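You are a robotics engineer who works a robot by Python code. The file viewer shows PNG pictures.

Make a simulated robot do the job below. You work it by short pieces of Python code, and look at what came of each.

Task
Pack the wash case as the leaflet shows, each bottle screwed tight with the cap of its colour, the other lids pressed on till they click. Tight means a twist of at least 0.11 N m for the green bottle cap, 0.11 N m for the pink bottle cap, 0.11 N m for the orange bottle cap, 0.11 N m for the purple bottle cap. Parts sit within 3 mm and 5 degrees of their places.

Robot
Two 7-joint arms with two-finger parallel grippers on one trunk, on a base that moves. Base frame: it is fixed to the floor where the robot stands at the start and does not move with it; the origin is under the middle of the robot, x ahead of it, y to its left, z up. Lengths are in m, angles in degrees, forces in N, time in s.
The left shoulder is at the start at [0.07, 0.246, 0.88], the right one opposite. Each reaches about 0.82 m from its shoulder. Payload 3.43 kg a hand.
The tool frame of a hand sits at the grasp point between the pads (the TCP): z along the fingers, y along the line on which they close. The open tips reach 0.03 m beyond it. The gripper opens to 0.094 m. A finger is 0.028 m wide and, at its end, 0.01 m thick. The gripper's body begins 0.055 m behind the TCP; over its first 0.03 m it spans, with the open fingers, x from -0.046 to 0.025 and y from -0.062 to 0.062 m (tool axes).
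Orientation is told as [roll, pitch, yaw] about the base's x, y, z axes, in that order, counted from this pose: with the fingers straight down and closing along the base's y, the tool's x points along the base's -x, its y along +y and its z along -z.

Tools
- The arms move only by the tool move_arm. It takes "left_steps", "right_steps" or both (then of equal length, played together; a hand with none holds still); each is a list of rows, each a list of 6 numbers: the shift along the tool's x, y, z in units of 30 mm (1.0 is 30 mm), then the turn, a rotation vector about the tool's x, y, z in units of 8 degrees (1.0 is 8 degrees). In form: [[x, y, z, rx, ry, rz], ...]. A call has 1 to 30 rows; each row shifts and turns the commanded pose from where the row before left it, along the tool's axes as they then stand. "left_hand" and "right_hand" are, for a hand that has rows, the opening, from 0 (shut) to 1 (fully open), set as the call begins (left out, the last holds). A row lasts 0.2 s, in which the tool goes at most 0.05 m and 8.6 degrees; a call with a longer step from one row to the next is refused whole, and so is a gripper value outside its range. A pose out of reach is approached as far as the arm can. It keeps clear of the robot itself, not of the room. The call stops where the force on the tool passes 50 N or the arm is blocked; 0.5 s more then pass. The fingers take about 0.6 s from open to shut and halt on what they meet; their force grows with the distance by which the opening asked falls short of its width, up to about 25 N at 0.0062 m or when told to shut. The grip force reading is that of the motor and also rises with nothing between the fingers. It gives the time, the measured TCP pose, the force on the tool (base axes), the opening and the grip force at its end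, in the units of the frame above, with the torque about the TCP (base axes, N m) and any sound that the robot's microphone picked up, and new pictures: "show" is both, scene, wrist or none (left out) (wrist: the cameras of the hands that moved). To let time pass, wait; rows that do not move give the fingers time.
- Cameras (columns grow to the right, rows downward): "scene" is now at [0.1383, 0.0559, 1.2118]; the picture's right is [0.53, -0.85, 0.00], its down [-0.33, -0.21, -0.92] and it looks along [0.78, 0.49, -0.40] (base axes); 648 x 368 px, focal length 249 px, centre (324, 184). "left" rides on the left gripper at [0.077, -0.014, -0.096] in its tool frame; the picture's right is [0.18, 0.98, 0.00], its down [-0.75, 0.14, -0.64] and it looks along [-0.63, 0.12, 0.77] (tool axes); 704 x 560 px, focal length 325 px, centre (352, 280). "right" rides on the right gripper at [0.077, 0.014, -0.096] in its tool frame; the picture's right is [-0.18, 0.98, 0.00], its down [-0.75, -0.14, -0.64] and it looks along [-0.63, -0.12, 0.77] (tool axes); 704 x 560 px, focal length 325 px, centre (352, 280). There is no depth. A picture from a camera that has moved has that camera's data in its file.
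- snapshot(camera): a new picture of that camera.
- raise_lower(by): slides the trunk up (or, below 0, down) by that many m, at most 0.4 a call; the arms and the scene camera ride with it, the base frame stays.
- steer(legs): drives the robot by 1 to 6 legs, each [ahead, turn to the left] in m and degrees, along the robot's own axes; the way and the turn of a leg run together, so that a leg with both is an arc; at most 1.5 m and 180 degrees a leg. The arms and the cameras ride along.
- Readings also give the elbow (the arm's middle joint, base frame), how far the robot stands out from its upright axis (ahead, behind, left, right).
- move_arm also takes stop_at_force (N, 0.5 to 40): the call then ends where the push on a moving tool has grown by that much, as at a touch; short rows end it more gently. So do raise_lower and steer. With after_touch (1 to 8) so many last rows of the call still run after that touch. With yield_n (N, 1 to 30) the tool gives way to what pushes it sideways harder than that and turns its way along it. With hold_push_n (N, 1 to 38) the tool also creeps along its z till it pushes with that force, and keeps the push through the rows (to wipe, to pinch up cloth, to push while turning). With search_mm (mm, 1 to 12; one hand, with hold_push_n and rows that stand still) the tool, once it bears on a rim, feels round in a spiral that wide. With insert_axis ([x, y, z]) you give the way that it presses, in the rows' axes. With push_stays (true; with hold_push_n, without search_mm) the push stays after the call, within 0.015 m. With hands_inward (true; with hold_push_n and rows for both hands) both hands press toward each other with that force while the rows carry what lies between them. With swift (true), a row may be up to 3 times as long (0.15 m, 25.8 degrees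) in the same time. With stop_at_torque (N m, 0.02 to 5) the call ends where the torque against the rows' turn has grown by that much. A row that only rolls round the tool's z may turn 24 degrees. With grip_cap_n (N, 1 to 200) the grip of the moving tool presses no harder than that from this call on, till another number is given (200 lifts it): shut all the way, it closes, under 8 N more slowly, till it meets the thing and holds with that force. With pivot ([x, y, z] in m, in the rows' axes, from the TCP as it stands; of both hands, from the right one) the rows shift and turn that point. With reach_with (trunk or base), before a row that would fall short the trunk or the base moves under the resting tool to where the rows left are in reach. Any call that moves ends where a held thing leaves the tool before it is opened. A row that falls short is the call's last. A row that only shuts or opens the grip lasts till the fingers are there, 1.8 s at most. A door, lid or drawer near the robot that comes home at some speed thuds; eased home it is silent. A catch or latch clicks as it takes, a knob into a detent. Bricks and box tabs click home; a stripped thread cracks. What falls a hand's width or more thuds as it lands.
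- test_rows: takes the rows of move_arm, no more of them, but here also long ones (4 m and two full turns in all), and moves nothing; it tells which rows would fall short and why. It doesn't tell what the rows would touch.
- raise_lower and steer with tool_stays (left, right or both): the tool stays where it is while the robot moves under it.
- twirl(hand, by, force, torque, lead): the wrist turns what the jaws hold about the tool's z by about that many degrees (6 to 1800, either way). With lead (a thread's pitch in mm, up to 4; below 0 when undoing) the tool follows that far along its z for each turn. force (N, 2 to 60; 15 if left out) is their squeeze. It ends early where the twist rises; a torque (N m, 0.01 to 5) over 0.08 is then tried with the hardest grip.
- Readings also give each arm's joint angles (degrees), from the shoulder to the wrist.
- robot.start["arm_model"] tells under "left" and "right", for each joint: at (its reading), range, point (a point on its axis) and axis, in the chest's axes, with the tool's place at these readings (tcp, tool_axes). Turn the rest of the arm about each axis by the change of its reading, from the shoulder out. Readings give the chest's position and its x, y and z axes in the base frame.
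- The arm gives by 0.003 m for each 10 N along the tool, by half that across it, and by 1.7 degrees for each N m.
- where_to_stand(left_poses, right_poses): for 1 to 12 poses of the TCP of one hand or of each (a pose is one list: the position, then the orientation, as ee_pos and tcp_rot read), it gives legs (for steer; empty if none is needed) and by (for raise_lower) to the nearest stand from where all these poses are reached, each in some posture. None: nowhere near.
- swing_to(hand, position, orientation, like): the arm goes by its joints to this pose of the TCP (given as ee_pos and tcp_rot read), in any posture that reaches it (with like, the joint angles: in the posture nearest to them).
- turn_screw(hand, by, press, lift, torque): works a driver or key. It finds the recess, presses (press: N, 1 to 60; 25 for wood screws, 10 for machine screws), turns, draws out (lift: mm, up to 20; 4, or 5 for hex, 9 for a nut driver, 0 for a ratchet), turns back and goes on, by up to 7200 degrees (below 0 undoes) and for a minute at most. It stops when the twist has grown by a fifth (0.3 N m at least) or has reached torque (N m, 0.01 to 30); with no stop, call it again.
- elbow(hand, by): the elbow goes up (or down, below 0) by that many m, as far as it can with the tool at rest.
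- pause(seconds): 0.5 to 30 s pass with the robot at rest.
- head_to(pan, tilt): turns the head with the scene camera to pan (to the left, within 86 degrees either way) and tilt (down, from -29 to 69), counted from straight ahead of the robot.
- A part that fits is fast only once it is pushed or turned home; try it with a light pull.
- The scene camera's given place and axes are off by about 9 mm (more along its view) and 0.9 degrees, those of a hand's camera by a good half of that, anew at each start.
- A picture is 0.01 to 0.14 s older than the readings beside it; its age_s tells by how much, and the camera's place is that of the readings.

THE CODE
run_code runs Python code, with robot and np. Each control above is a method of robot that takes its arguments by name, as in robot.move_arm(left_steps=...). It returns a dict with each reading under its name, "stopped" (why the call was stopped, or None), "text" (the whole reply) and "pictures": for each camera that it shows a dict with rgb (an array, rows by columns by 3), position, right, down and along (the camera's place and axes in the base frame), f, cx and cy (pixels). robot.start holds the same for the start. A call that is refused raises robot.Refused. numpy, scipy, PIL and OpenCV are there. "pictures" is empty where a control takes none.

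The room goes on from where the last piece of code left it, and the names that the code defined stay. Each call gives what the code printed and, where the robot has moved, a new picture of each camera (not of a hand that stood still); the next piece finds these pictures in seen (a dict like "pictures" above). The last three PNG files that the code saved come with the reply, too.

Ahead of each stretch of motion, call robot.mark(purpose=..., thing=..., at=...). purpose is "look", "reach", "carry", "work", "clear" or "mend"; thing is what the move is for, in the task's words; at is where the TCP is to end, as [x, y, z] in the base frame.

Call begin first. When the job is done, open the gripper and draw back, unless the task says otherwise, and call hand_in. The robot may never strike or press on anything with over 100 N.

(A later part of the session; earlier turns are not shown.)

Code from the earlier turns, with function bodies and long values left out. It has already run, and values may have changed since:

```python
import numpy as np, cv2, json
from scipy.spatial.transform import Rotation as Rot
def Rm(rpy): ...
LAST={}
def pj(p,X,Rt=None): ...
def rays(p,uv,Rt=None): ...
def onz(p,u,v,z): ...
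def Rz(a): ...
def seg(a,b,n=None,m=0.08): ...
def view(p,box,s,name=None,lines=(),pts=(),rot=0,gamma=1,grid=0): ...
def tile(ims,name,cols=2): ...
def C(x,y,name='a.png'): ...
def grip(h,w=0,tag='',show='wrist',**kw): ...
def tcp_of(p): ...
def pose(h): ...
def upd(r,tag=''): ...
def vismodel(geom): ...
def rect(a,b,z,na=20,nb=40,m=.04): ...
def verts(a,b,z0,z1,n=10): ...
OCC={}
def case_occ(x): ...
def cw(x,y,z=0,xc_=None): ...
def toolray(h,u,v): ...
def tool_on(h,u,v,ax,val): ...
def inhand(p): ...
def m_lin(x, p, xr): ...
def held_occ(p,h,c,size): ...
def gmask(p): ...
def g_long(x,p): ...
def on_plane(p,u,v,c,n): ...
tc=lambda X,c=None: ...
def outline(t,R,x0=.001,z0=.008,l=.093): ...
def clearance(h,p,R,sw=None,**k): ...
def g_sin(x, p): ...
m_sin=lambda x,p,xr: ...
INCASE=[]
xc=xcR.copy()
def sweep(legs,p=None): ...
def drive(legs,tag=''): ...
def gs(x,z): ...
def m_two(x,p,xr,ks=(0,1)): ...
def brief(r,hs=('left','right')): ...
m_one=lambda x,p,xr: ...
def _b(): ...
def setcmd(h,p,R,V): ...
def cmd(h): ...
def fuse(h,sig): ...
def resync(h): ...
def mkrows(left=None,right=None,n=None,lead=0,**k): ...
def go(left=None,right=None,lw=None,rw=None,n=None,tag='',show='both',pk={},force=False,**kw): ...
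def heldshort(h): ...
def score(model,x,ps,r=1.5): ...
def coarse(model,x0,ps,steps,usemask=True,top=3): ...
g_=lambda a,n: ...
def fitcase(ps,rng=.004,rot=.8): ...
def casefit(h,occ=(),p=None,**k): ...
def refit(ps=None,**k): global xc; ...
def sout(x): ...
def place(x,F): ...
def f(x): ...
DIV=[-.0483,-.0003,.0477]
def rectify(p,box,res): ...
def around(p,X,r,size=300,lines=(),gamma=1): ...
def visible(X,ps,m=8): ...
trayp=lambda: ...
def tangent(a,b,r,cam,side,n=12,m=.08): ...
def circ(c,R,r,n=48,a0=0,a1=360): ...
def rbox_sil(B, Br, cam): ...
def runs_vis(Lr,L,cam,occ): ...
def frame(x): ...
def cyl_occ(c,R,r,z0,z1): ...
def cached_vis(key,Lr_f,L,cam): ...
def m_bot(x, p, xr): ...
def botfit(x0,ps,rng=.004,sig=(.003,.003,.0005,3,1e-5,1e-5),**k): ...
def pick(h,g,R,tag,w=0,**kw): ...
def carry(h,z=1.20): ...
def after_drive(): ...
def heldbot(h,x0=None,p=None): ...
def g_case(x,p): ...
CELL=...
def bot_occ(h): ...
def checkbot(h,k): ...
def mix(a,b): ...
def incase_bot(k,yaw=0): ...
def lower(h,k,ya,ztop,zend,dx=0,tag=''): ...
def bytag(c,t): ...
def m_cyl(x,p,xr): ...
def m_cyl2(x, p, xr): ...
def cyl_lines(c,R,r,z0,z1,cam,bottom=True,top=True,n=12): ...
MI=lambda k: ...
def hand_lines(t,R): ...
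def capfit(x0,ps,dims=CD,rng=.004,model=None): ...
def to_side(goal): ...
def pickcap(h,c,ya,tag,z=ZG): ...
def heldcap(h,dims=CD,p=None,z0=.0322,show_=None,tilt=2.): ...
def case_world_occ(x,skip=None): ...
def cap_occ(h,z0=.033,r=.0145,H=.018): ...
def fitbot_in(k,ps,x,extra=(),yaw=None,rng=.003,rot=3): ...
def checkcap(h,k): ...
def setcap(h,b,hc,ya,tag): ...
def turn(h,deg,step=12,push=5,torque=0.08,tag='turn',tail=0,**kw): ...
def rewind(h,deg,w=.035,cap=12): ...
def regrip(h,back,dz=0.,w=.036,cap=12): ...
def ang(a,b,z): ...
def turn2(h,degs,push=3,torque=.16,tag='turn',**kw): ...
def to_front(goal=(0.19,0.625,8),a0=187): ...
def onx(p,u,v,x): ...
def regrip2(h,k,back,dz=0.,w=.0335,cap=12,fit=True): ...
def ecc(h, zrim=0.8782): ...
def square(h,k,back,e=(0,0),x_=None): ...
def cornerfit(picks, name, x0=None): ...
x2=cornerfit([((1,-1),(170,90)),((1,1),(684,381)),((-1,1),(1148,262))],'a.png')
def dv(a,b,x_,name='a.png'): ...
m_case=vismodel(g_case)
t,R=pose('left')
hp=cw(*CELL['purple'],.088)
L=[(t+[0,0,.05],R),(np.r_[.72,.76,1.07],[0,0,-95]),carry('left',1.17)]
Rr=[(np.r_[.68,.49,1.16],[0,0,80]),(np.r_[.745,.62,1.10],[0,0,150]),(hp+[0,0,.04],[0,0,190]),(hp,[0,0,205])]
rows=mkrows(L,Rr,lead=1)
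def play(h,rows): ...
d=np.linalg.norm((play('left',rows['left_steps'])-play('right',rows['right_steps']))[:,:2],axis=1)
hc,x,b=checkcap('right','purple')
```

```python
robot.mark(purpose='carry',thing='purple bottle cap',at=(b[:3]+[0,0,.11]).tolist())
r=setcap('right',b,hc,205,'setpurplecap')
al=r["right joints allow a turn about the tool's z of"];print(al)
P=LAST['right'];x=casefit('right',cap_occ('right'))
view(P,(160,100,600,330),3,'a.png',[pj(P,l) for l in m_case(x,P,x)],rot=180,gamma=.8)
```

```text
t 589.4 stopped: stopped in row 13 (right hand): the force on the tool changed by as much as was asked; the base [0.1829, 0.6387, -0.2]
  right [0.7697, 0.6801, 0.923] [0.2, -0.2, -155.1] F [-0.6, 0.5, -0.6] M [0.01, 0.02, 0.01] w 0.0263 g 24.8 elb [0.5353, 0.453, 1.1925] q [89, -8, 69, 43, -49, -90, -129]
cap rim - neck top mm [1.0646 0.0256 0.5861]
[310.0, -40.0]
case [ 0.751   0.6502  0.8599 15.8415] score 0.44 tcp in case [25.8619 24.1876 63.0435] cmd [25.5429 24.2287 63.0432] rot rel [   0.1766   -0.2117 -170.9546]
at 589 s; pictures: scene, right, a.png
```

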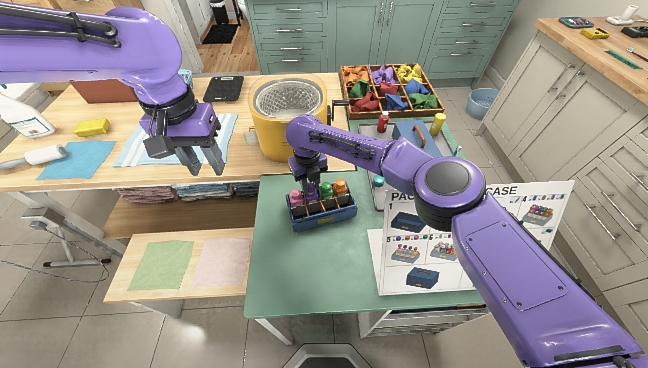

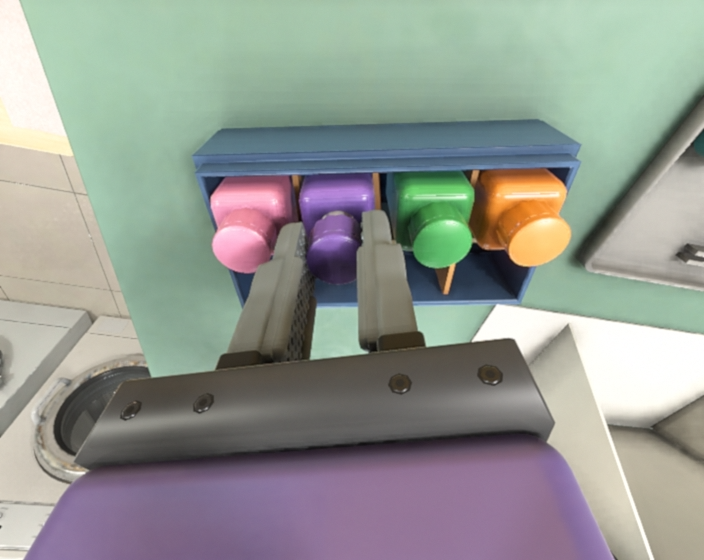

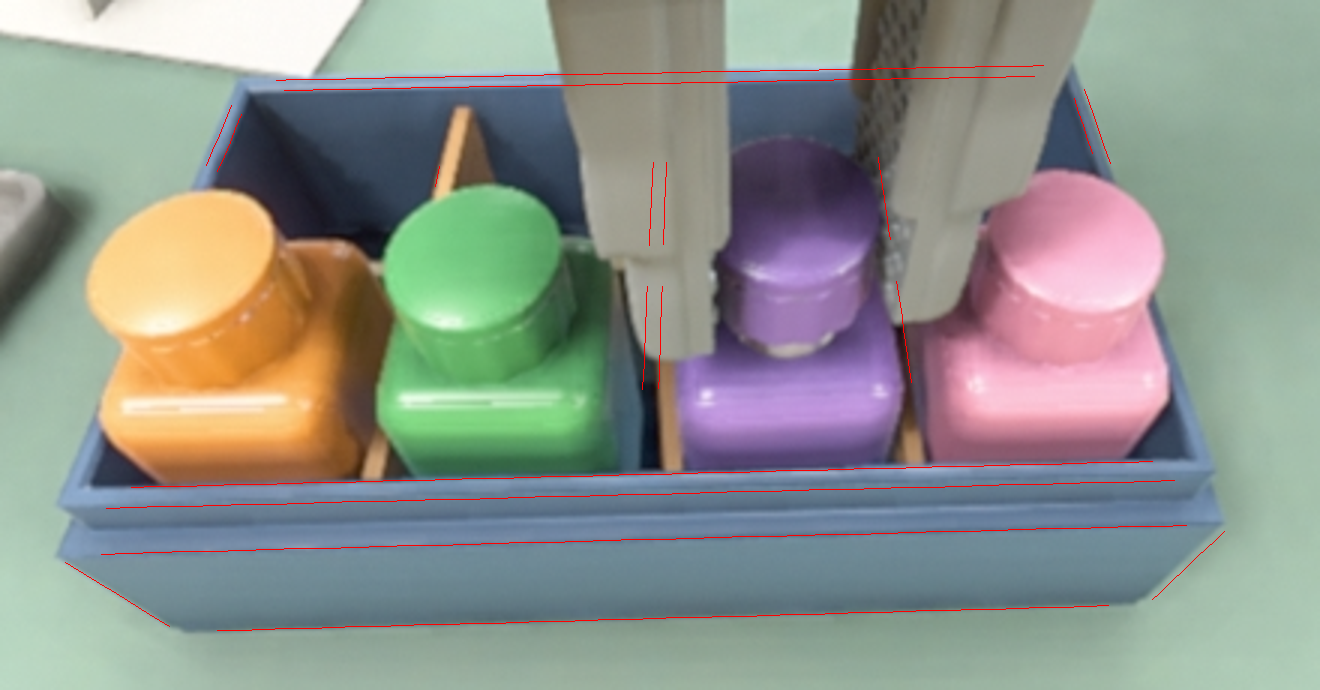

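```python
def g_case(x,p):
    c=x[:3];R=Rz(x[3]);Wl,Ll,Wi,Li,Wo,Lo,hl,H,hf=x[4:13]
    L=rect(Wl,Ll,0)+rect(Wi,Li,0)+rect(Wo,Lo,-hl)+rect(Wo,Lo,-H)+verts(Wo,Lo,-H,-hl)
    L+=[seg([a,s*w/2,z],[b_,s*w/2,z],16) for s in(-1,1) for w,z,W in((Ll,0,Wl),(Li,0,Wi),(Lo,-hl,Wo)) for a,b_ in((-W/2+.003,0),(0,W/2-.003))]
    return [c+l@R.T for l in L],case_occ(x)+OCC.get(p['id'],[])+[(o[0],c+R@o[1],R@o[2],o[3]) for o in INCASE]
m_case=vismodel(g_case)
P0=bytag('right','hoverpurplecap');P0=P0[-1] if isinstance(P0,list) else P0
x0=casefit('right',OCC[P0['id']][-1:],p=P0);x=casefit('right',cap_occ('right'))
print('neck in case',tc(b[:3],x0)*1e3)
h1,_=heldcap('right');t,R=tcp_of(P);print('cap rim in case',tc(t+R@h1[:3],x)*1e3,tc(t+R@hc[:3],x)*1e3)
b2=fitbot_in('purple',[P],x,cap_occ('right'))
tile([view(P,(160,100,600,330),3,None,[pj(P,l) for l in m_case(x,P,x)],rot=180,gamma=.8),view(P,(290,165,390,290),5,None,[pj(P,l) for l in m_bot(b,P,b)],rot=180,gamma=.7)],'a.png',1)
```

```text
case [ 0.7521  0.648   0.8584 15.7458] score 0.51 tcp in case [25.8011 23.5821 89.5213] cmd [25.0194 26.7076 64.498 ] rot rel [   0.1567   -0.188  -170.8786]
case [ 0.7511  0.6499  0.8598 15.8121] score 0.51 tcp in case [25.8808 24.4985 63.0991] cmd [25.5618 24.5394 63.0988] rot rel [   0.1766   -0.2117 -170.9253]
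neck in case [ 23.8784  26.8727 -55.0721]
right in hand [ -0.0012  -0.0006   0.0348  -0.     179.9747   0.5223] score 0.29
cap rim in case [24.4962 24.7979 28.2855] [25.4523 24.4405 29.9149]
purple rel cell mm [0.8601 1.7644 0.5846] yaw -2.3 score 0.55
at 589 s; pictures: a.png
```

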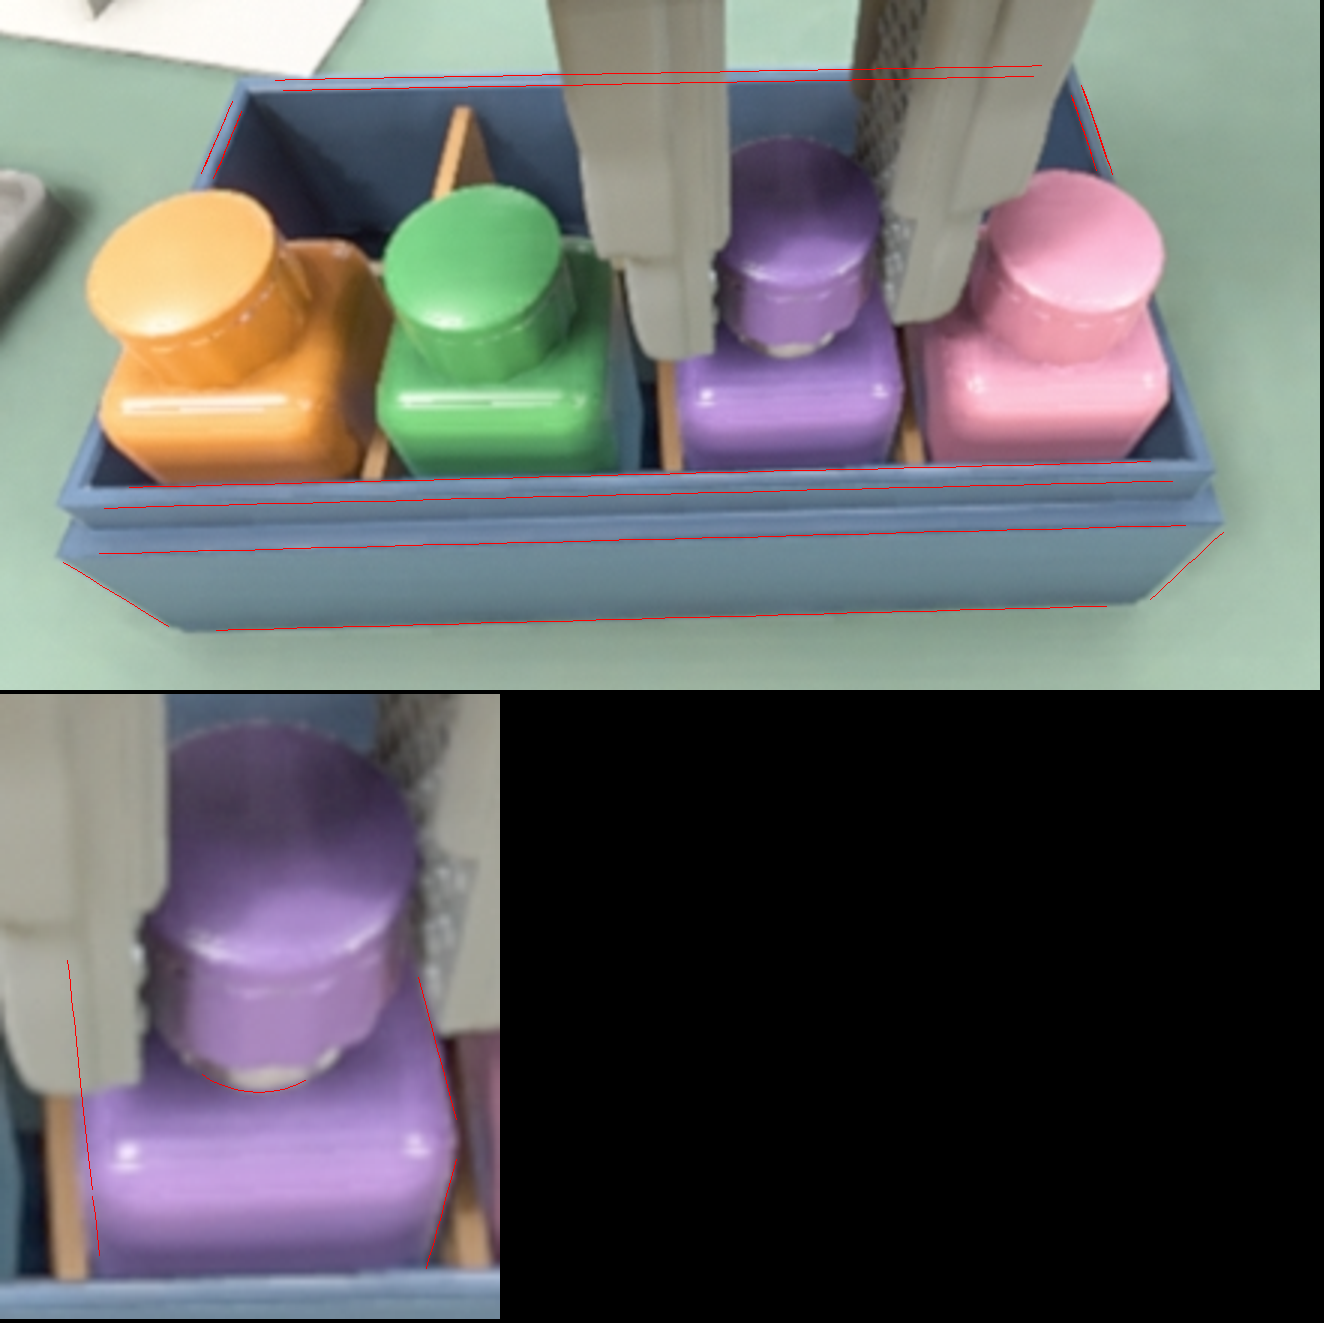

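```python
t,R=pose('right');d=Rz(x[3])@[-.0007,.0007,0];R=Rm([0,0,205]);tg=t+d
robot.mark(purpose='mend',thing='purple bottle cap',at=(tg-[0,0,.008]).tolist())
r=go(right=[(tg+[0,0,.001],R),(tg+[0,0,-.014],R)],tag='setpurplecap',stop_at_force=3,pk=dict(dp=.002,blend=0))
al=r["right joints allow a turn about the tool's z of"];print(al)
P=LAST['right'];x=casefit('right',cap_occ('right'))
view(P,(250,90,450,300),4,'a.png',[],rot=180,gamma=.8)
```

```text
t 591.6 stopped: stopped in row 8 (right hand): the force on the tool changed by as much as was asked; the  base [0.1829, 0.6387, -0.2]
  right [0.7694, 0.6816, 0.9152] [-0.3, -0.1, -155.0] F [0.5, 0.3, 0.8] M [-0.02, 0.01, -0.01] w 0.0263 g 25.1 elb [0.5352, 0.453, 1.1874] q [88, -8, 69, 43, -49, -89, -130]
[310.0, -40.0]
case [ 0.7516  0.65    0.8604 15.9201] score 0.51 tcp in case [25.3179 25.4167 55.7232] cmd [25.0252 25.31   55.7245] rot rel [  -0.2848   -0.0781 -170.9168]
at 592 s; pictures: scene, right, a.png
```

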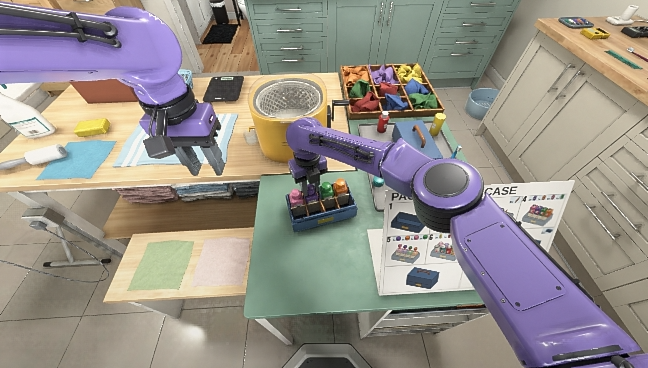

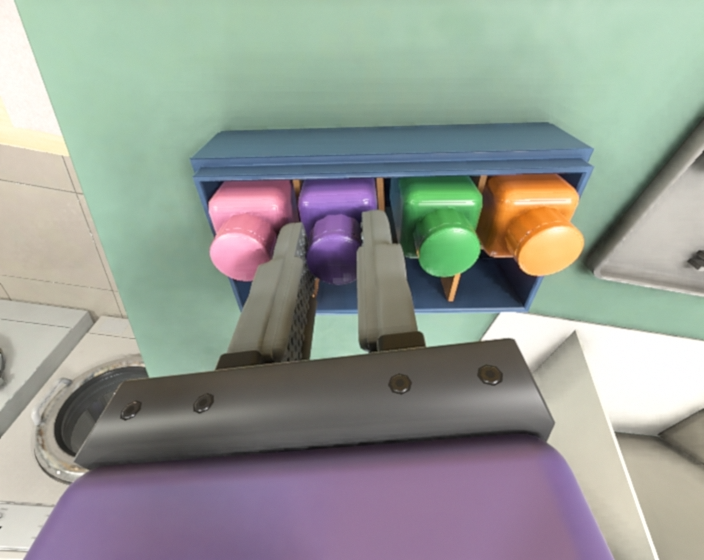

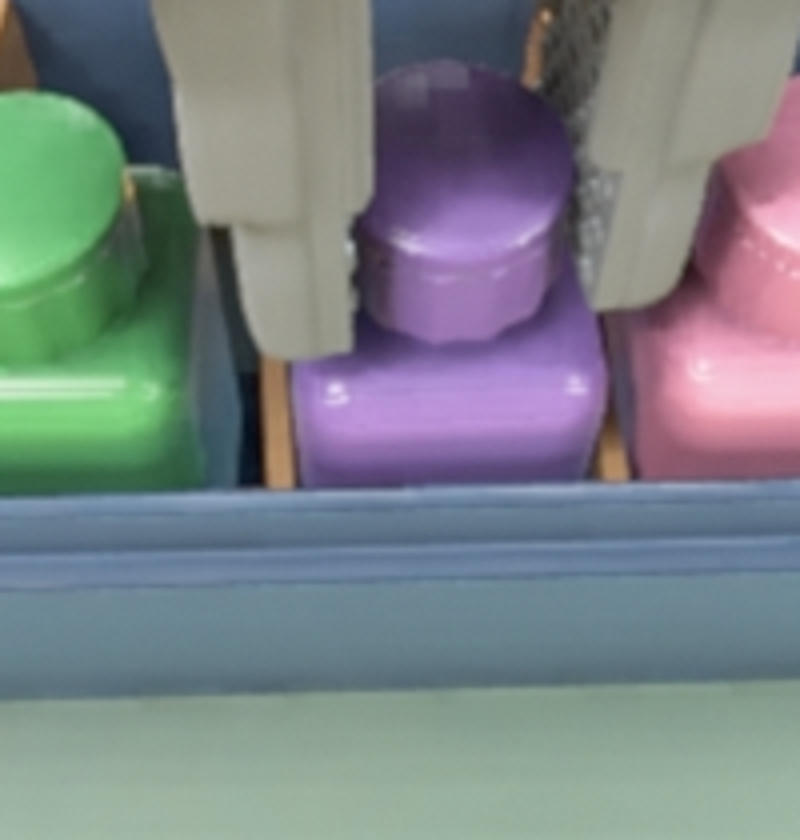

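```python
robot.mark(purpose='work',thing='purple bottle cap',at=[0.769,0.679,0.911])
t,R=pose('right');d=Rz(x[3])@[-.0008,-.0024,0];rows=[];Rk=R.copy()
for i in range(2):
    rows.append([*map(float,Rk.T@d/2/.03),0,0,8/8]);Rk=Rk@Rz(8)
rows+=[[0,0,0,0,0,12.6/8]]*23
z0=t[2];r=upd(robot.move_arm(right_steps=rows,show='both',hold_push_n=4,stop_at_torque=.12),'turn');brief(r,['right']);resync('right');print(r['right_ee_pos'][2]-z0,r["right joints allow a turn about the tool's z of"])
x=casefit('right',cap_occ('right'))
view(LAST['right'],(200,90,500,330),4,'a.png',[],rot=180,gamma=.8)
```

```text
t 597.3 stopped:  base [0.1829, 0.6387, -0.2]
  right [0.7684, 0.6792, 0.9131] [0.0, 0.2, -100.9] F [-0.9, -0.7, 3.9] M [-0.06, 0.02, 0.02] w 0.0263 g 24.9 elb [0.5125, 0.5138, 1.2459] q [104, -24, 17, 44, 7, -70, 154]
-0.003022170910187416 [10.0, -350.0]
case [ 0.7518  0.6498  0.8602 16.0016] score 0.52 tcp in case [23.1271 23.268  52.8699] cmd [23.1271 23.268  52.8699] rot rel [   0.0236    0.1385 -116.9036]
at 597 s; pictures: scene, right, a.png
```

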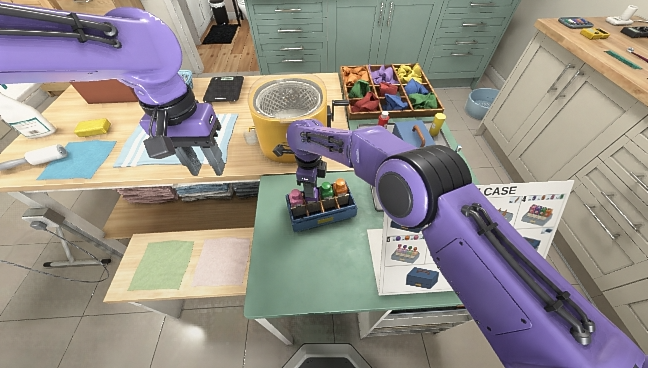

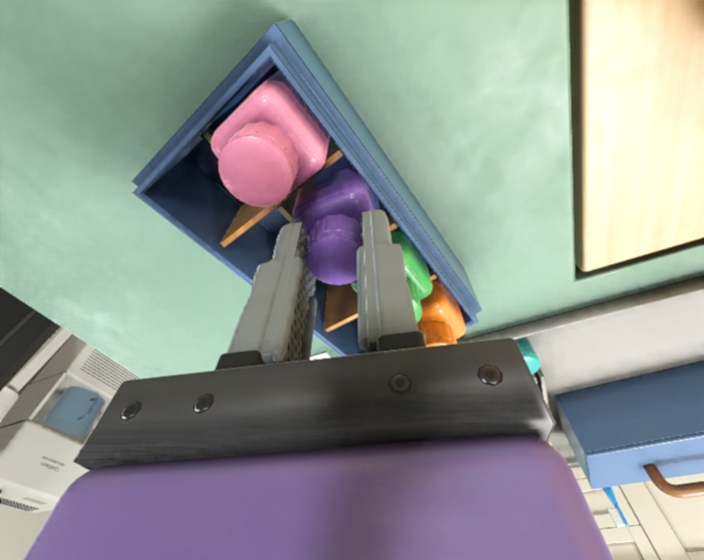

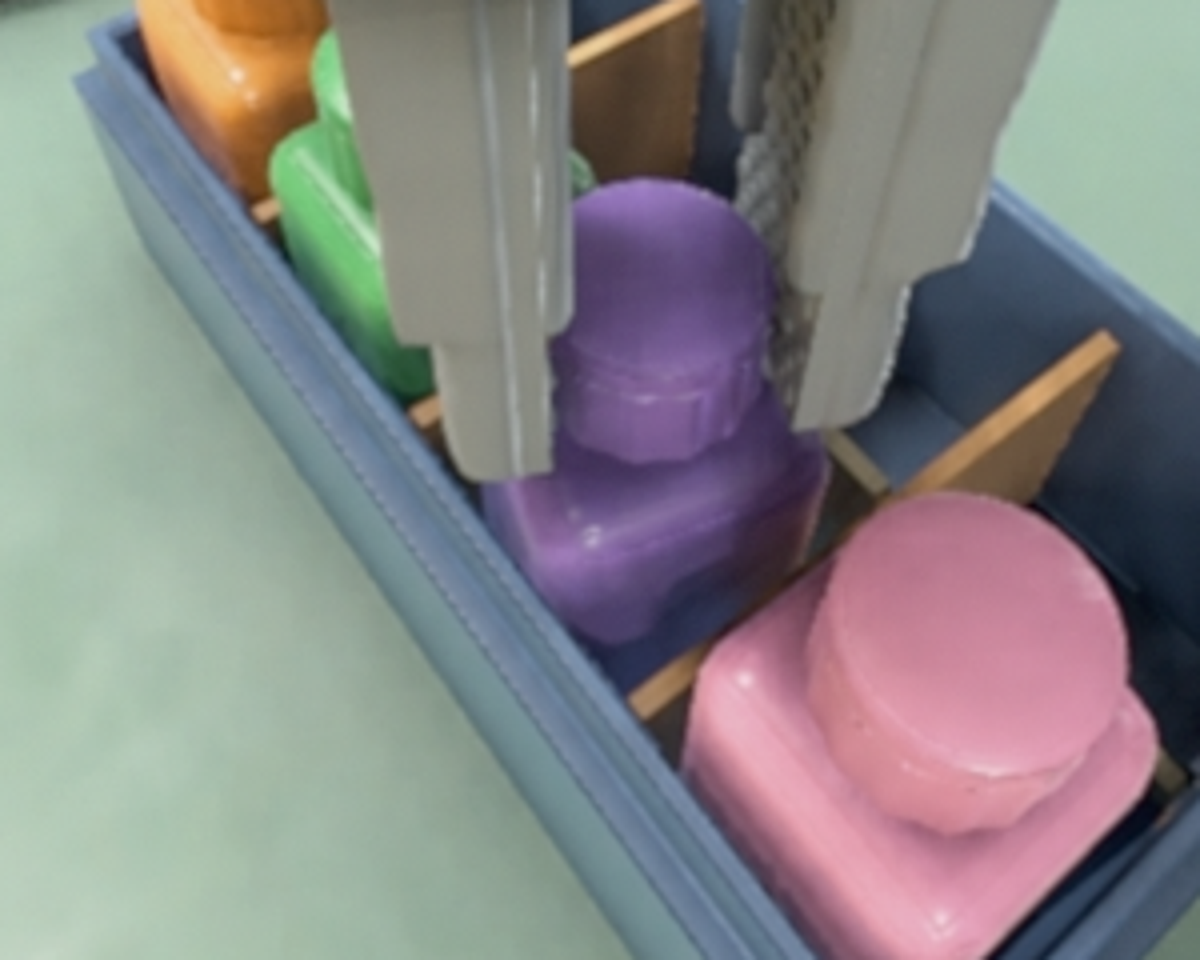

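```python
CELL['purple2']=(.024,.0232)
r=regrip2('right','purple2',315,.001)
al=r.get("right joints allow a turn about the tool's z of");print(al)
r=turn2('right',[12.6]*25,pivot=ecc('right',.8805))
x=casefit('right',cap_occ('right'))
view(LAST['right'],(200,90,500,330),4,'a.png',[],rot=180,gamma=.8)
```

```text
case [ 0.7518  0.6498  0.8602 16.0016] score 0.52 tcp in case [23.1271 23.268  52.8699] cmd [23.1271 23.268  52.8699] rot rel [   0.0236    0.1385 -116.9036]
shift mm [0. 0. 1.]
t 601.6 stopped:  base [0.1829, 0.6387, -0.2]
  right [0.7683, 0.6799, 0.913] [-0.2, 0.1, -145.4] F [-0.3, 0.5, 0.4] M [0.02, 0.0, 0.0] w 0.0331 g 0.1 elb [0.5397, 0.4484, 1.182] q [86, -7, 73, 44, -54, -90, -138]
t 602.5 stopped:  base [0.1829, 0.6387, -0.2]
  right [0.7687, 0.6796, 0.913] [-0.2, 0.1, -145.6] F [-1.1, -0.2, 0.5] M [0.02, 0.0, 0.02] w 0.0265 g 12.4 elb [0.5364, 0.4489, 1.1788] q [86, -7, 73, 44, -53, -90, -138]
  extra {'right_mean force': [-0.15, 0.06, 0.23]}
[330.0, -30.0]
right in hand [ -0.0006   0.0002   0.0307   0.     179.8985   0.5618] score 0.29
ecc mm [-1.242  -0.0173]
t 608.1 stopped:  base [0.1829, 0.6387, -0.2]
  right [0.7687, 0.6807, 0.9101] [-0.1, 0.2, -101.1] F [1.0, -0.6, 2.7] M [-0.01, 0.01, 0.06] w 0.0265 g 11.8 elb [0.5141, 0.5097, 1.2421] q [103, -23, 20, 44, 3, -70, 156]
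  stop: None | dz mm -2.9 dyaw 315.5 [[10.0, -350.0]]
case [ 0.7525  0.65    0.8602 15.9717] score 0.52 tcp in case [23.5611 24.5905 49.7218] cmd [23.5611 24.5905 49.7218] rot rel [  -0.1072    0.1669 -117.0221]
at 608 s; pictures: scene, right, a.png
```

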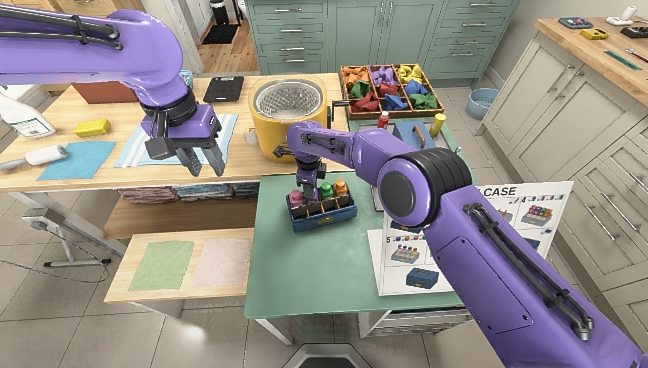

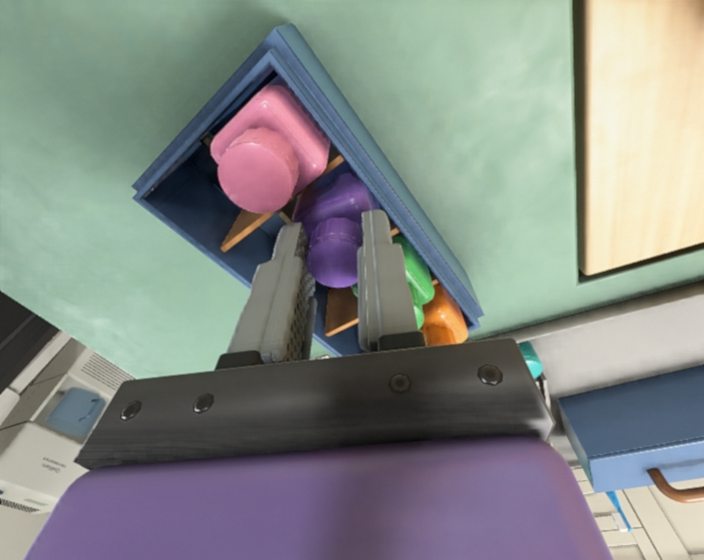

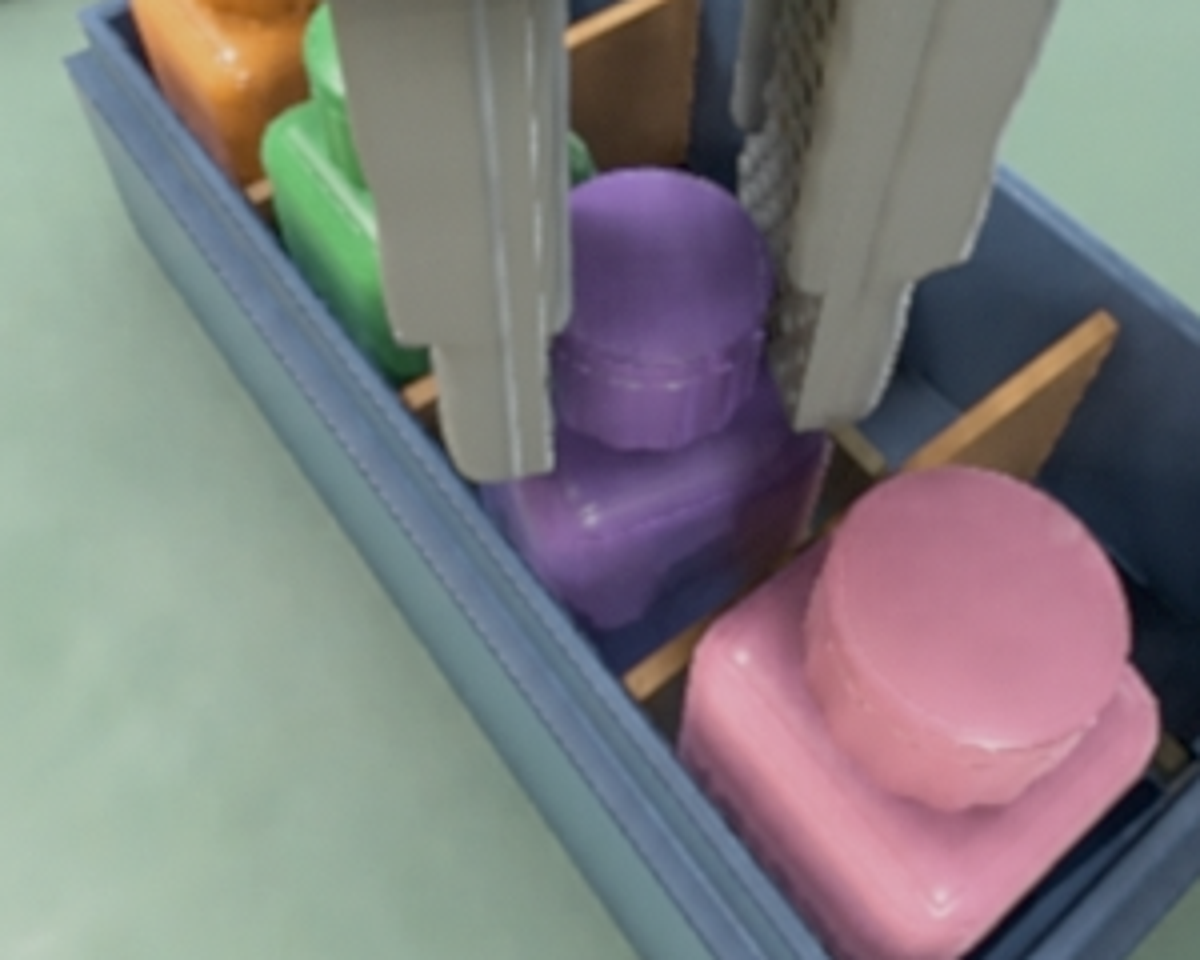

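```python
r=regrip2('right','purple2',205,.002)
r=turn2('right',[10]*7+[6]*16,push=4,torque=.17,pivot=ecc('right'))
P=LAST['right'];x=casefit('right',cap_occ('right'))
view(P,(110,0,560,330),2.9,'a.png',[],rot=180,gamma=.8)
```

```text
case [ 0.7525  0.65    0.8602 15.9717] score 0.52 tcp in case [23.5611 24.5905 49.7218] cmd [23.5611 24.5905 49.7218] rot rel [  -0.1072    0.1669 -117.0221]
shift mm [ 0.9546 -1.3061  2.    ]
t 611.3 stopped:  base [0.1829, 0.6387, -0.2]
  right [0.7691, 0.677, 0.9109] [0.1, -0.2, 104.4] F [0.2, -0.5, -0.9] M [0.03, -0.01, -0.01] w 0.0337 g 0.1 elb [0.5368, 0.4597, 1.2045] q [93, -10, 57, 44, -39, -83, -33]
t 612.6 stopped:  base [0.1829, 0.6387, -0.2]
  right [0.7692, 0.6782, 0.9121] [-0.2, -0.1, 104.3] F [-0.7, 0.9, -0.5] M [0.0, 0.02, 0.05] w 0.0267 g 12.2 elb [0.5352, 0.4621, 1.2069] q [93, -10, 57, 44, -39, -82, -33]
  extra {'right_mean force': [-0.55, -0.23, -0.27]}
right in hand [ -0.0006   0.0003   0.0318  -0.     180.0096   0.6833] score 0.3
ecc mm [-1.1742  0.1467]
t 616.3 stopped: stopped in row 15 (right hand): the torque grew by the amount asked; the commanded pose is base [0.1829, 0.6387, -0.2]
  right [0.768, 0.6797, 0.9113] [0.0, -0.1, -7.7] F [-1.1, 0.3, -0.5] M [-0.03, 0.03, 0.01] w 0.0267 g 12.4 elb [0.5251, 0.489, 1.2324] q [101, -17, 35, 44, -15, -74, 70]
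  stop: stopped in row 15 (right hand): the torque grew by the amount asked; the commanded pose is now the measured one | dz mm -0.8 dyaw 112.0 [[80.0, -260.0]]
case [ 0.7524  0.6504  0.8585 15.6902] score 0.42 tcp in case [22.7675 23.5504 51.7878] cmd [22.7675 23.5504 51.7878] rot rel [ -0.0319  -0.0896 -23.496 ]
at 616 s; pictures: scene, right, a.png
```

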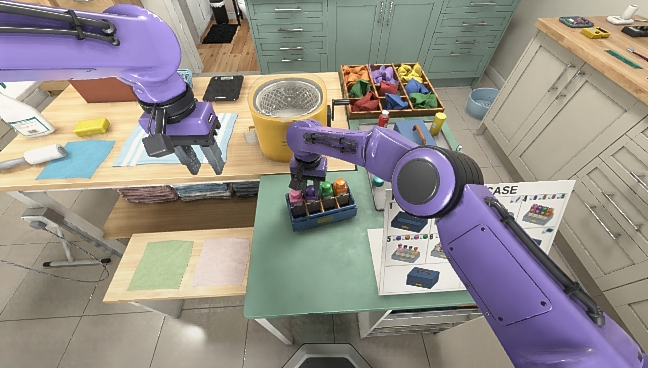

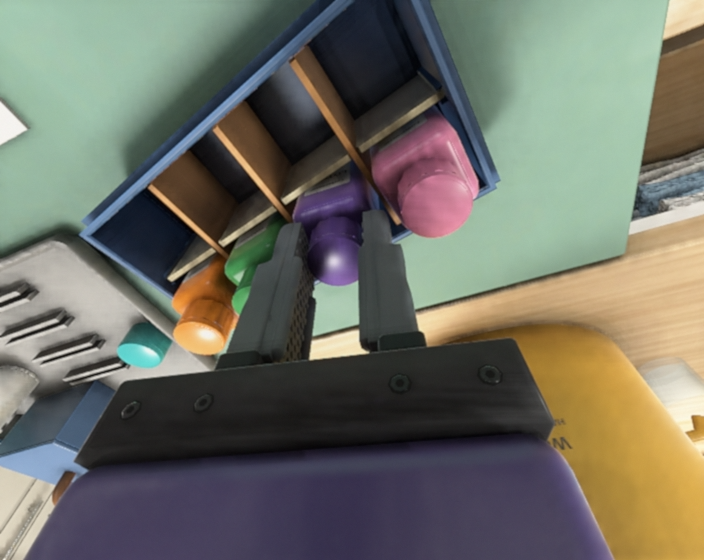

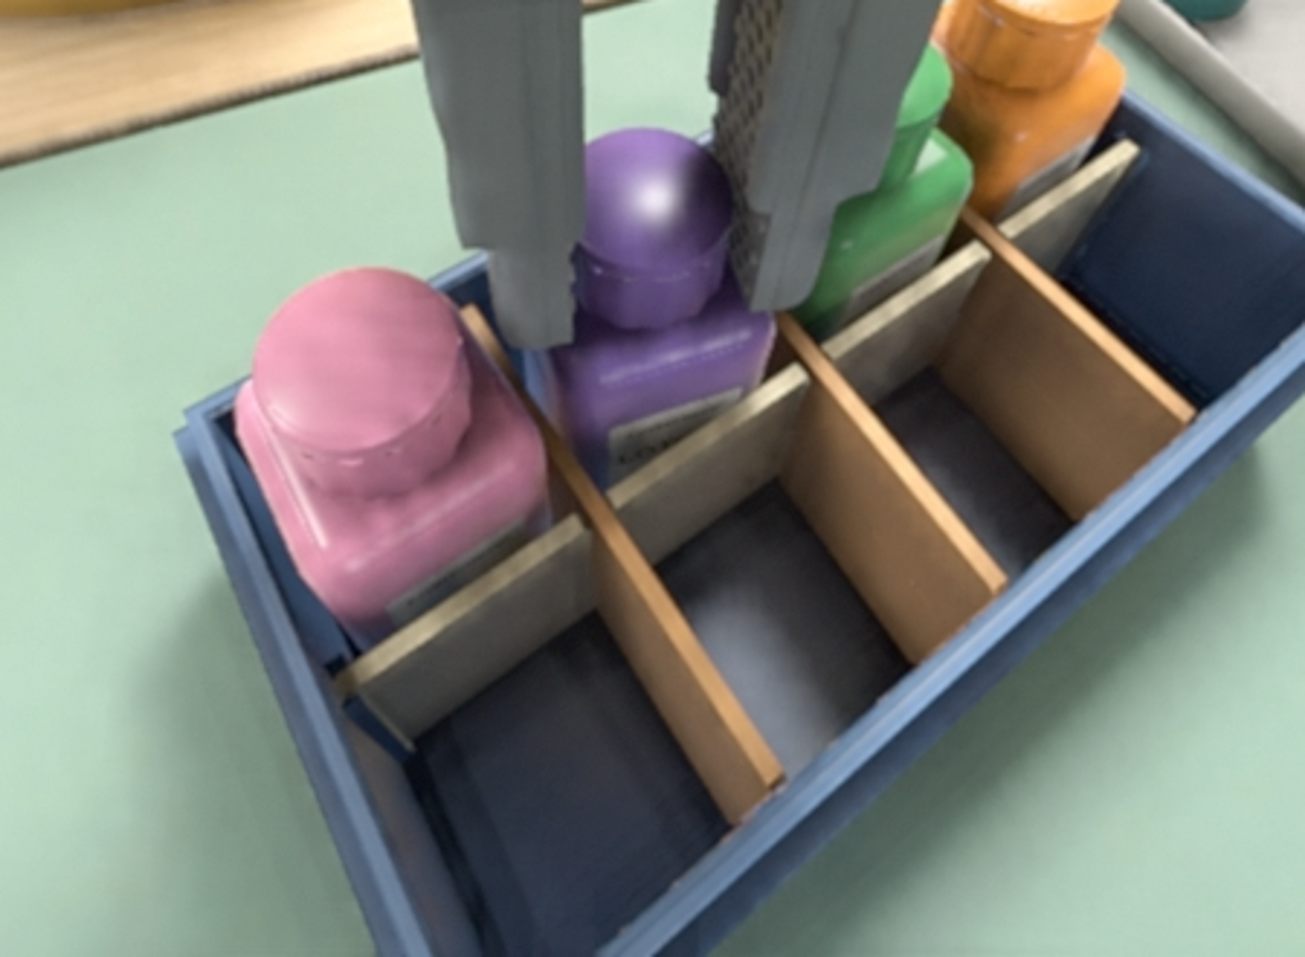

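```python
dv((470,312),(772,778),x);dv((785,320),(997,583),x);dv((968,214),(1188,413),x)
a1=ang((610,431),(741,389),.865);print(a1,ang((600,380),(740,335),.8745),ang((388,606),(525,523),.865))
```

```text
ends [44.8 47.4] [-44.5  48.3] angle -0.6
ends [ 9.8 -1.6] [-44.8   1.8] angle -3.5
ends [  7.5 -49.7] [-44.5 -48.7] angle -1.1
(np.float64(-15.49510017947668), array([ 5.8038, 41.6615,  6.5265]), array([-0.3558, 19.4435,  6.5265])) (np.float64(-14.750158356931095), array([10.2187, 40.6496, 16.0265]), array([ 4.0974, 17.3995, 16.0265])) (np.float64(-2.501605395816995), array([ 1.9628, 82.8321,  6.5265]), array([ 0.9887, 60.5337,  6.5265]))
at 616 s; pictures: none, as the robot has not moved
```

```python
robot.mark(purpose='work',thing='purple bottle, label square to the front',at=[0.768,0.680,0.911])
r=square('right','purple',15.2,(-.001,.0001))
P=LAST['right'];x=casefit('right',cap_occ('right'))
view(P,(110,0,560,330),2.9,'a.png',[pj(P,l) for l in m_case(x,P,x)],rot=180,gamma=.8)
```

```text
shift [0.1135 0.4112 0.    ]
t 618.0 stopped:  base [0.1829, 0.6387, -0.2]
  right [0.768, 0.6799, 0.9107] [-0.3, -0.1, 7.1] F [-0.5, -0.4, 0.5] M [-0.03, 0.02, -0.01] w 0.0267 g 12.6 elb [0.5237, 0.4881, 1.2254] q [100, -17, 37, 44, -17, -75, 56]
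case [ 0.7525  0.6476  0.8593 15.6931] score 0.55 tcp in case [23.5817 26.8358 50.7931] cmd [23.5955 26.7624 50.8391] rot rel [-0.3195 -0.0484 -8.5849]
at 618 s; pictures: scene, right, a.png
```

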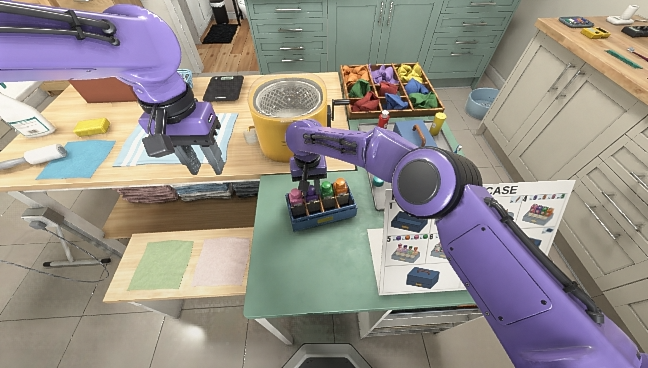

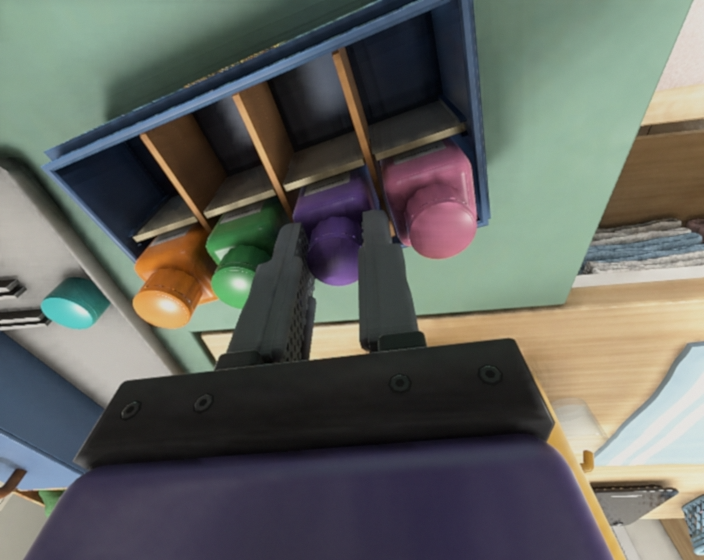

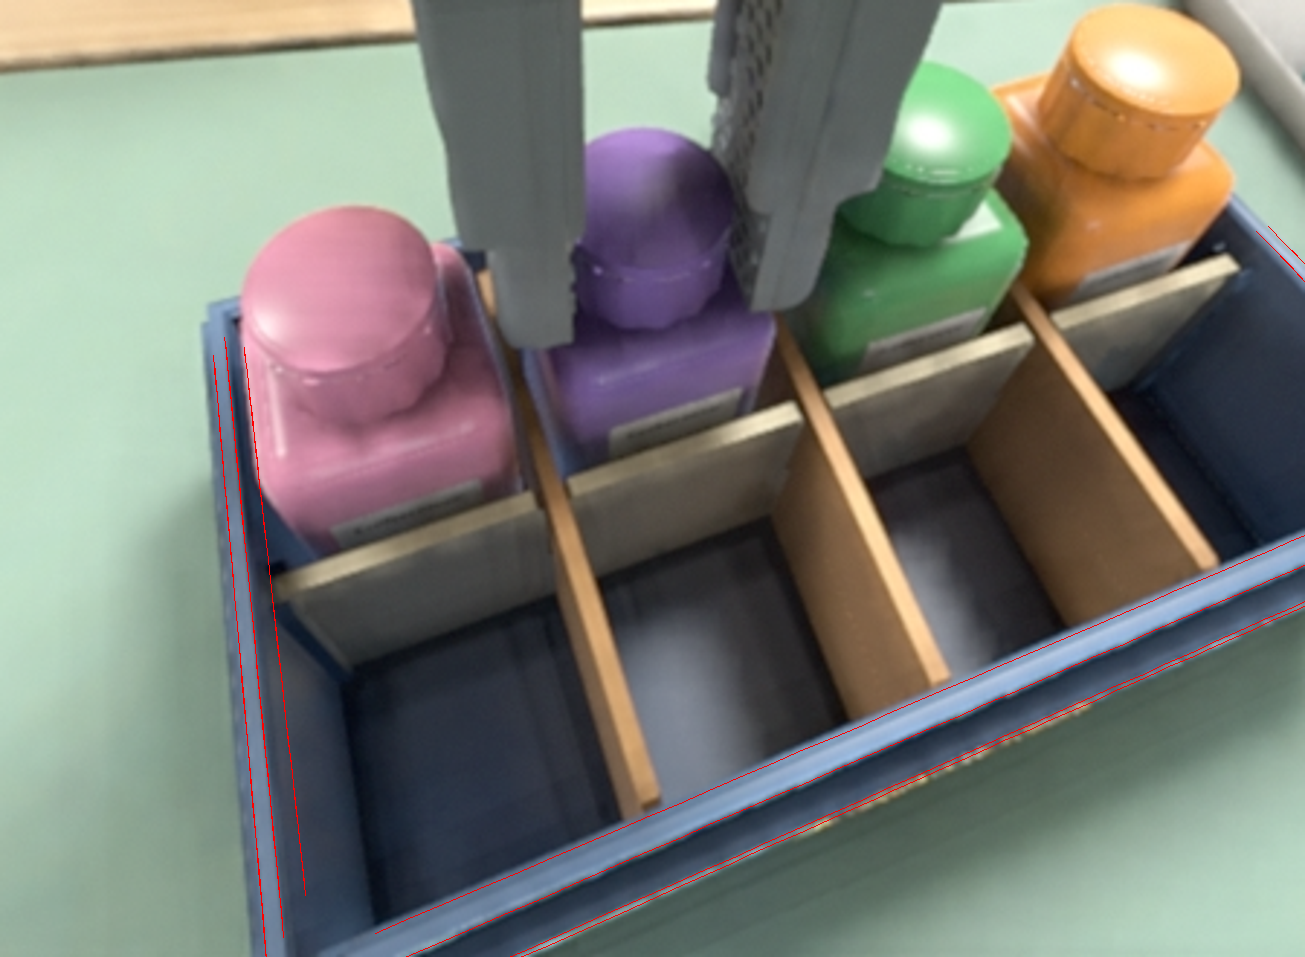

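```python
DIVA=[-1.1,-3.5,-.6]
def g_case(x,p):
    c=x[:3];R=Rz(x[3]);Wl,Ll,Wi,Li,Wo,Lo,hl,H,hf=x[4:13];zt=-.006
    L=rect(Wl,Ll,0)+rect(Wi,Li,0)+rect(Wo,Lo,-hl)+rect(Wo,Lo,-H)+verts(Wo,Lo,-H,-hl)
    ys=[-.093]+sorted(DIV)+[.093]
    L+=[seg([s*.0015,a+.003,zt],[s*.0015,b-.003,zt],14) for s in(-1,1) for a,b in zip(ys[:-1],ys[1:])]
    L+=[seg([k*.003,y+s*.0015+k*.003*np.radians(a),zt],[k*.043,y+s*.0015+k*.043*np.radians(a),zt],14) for s in(-1,1) for k in(-1,1) for y,a in zip(sorted(DIV),DIVA)]
    occ=[('box',c+R@[0,0,-.031],R,[.003,.188,.05])]+[('box',c+R@[0,y,-.031],R@Rz(a),[.091,.003,.05]) for y,a in zip(sorted(DIV),DIVA)]
    return [c+l@R.T for l in L],case_occ(x)+OCC.get(p['id'],[])+occ+[(o[0],c+R@o[1],R@o[2],o[3]) for o in INCASE]
INCASE[3]=('cyl',np.array([.024,.0237,.026]),np.eye(3),(.014,.018));m_case=vismodel(g_case)
xc[:4]=[.7523,.6501,.8596,15.9]
x=casefit('right',cap_occ('right'))
def onplane_x(q,x_,xx,name='a.png'):
    p,u,v=C(*q,name);o,d=rays(p,[u,v]);o=tc(o,x_);d=Rz(x_[3]).T@d;return o+d*(xx-o[0])/d[0]
for k,(a,b_) in dict(pink=((332,529),(481,480)),purple=((609,431),(741,389)),green=((866,346),(987,307)),orange=((1083,274),(1191,240))).items():
    a1=ang(a,b_,x[2]+.0025);print(k,round(a1[0],1),(a1[1]+a1[2])/2,'expected',5,CELL[k][1]*1e3)
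dv((485,275),(648,797),x);dv((785,340),(938,675),x);dv((1020,290),(1208,560),x)
view(P,(30,0,520,340),2.6,'b.png',[pj(P,l) for l in m_case(x,P,x)],rot=180,gamma=.8)
```

```text
case [ 0.7519  0.6497  0.8595 15.7139] score 0.51 tcp in case [23.6219 24.6823 50.6489] cmd [23.6357 24.6088 50.6949] rot rel [-0.3195 -0.0484 -8.6058]
pink -0.1 [ 2.6792 71.0009  2.5   ] expected 5 72.0
purple -0.6 [ 3.5848 25.466   2.5   ] expected 5 23.7
green -0.4 [  3.6763 -22.9606   2.5   ] expected 5 -24.299999999999997
orange -0.7 [  3.6891 -68.7175   2.5   ] expected 5 -72.0
ends [45.  48.4] [-44.3  48.4] angle 0.0
ends [13.2 -0.9] [-44.4   2.3] angle -3.2
ends [  8.2 -49.1] [-44.3 -47.7] angle -1.6
at 618 s; pictures: b.png
```

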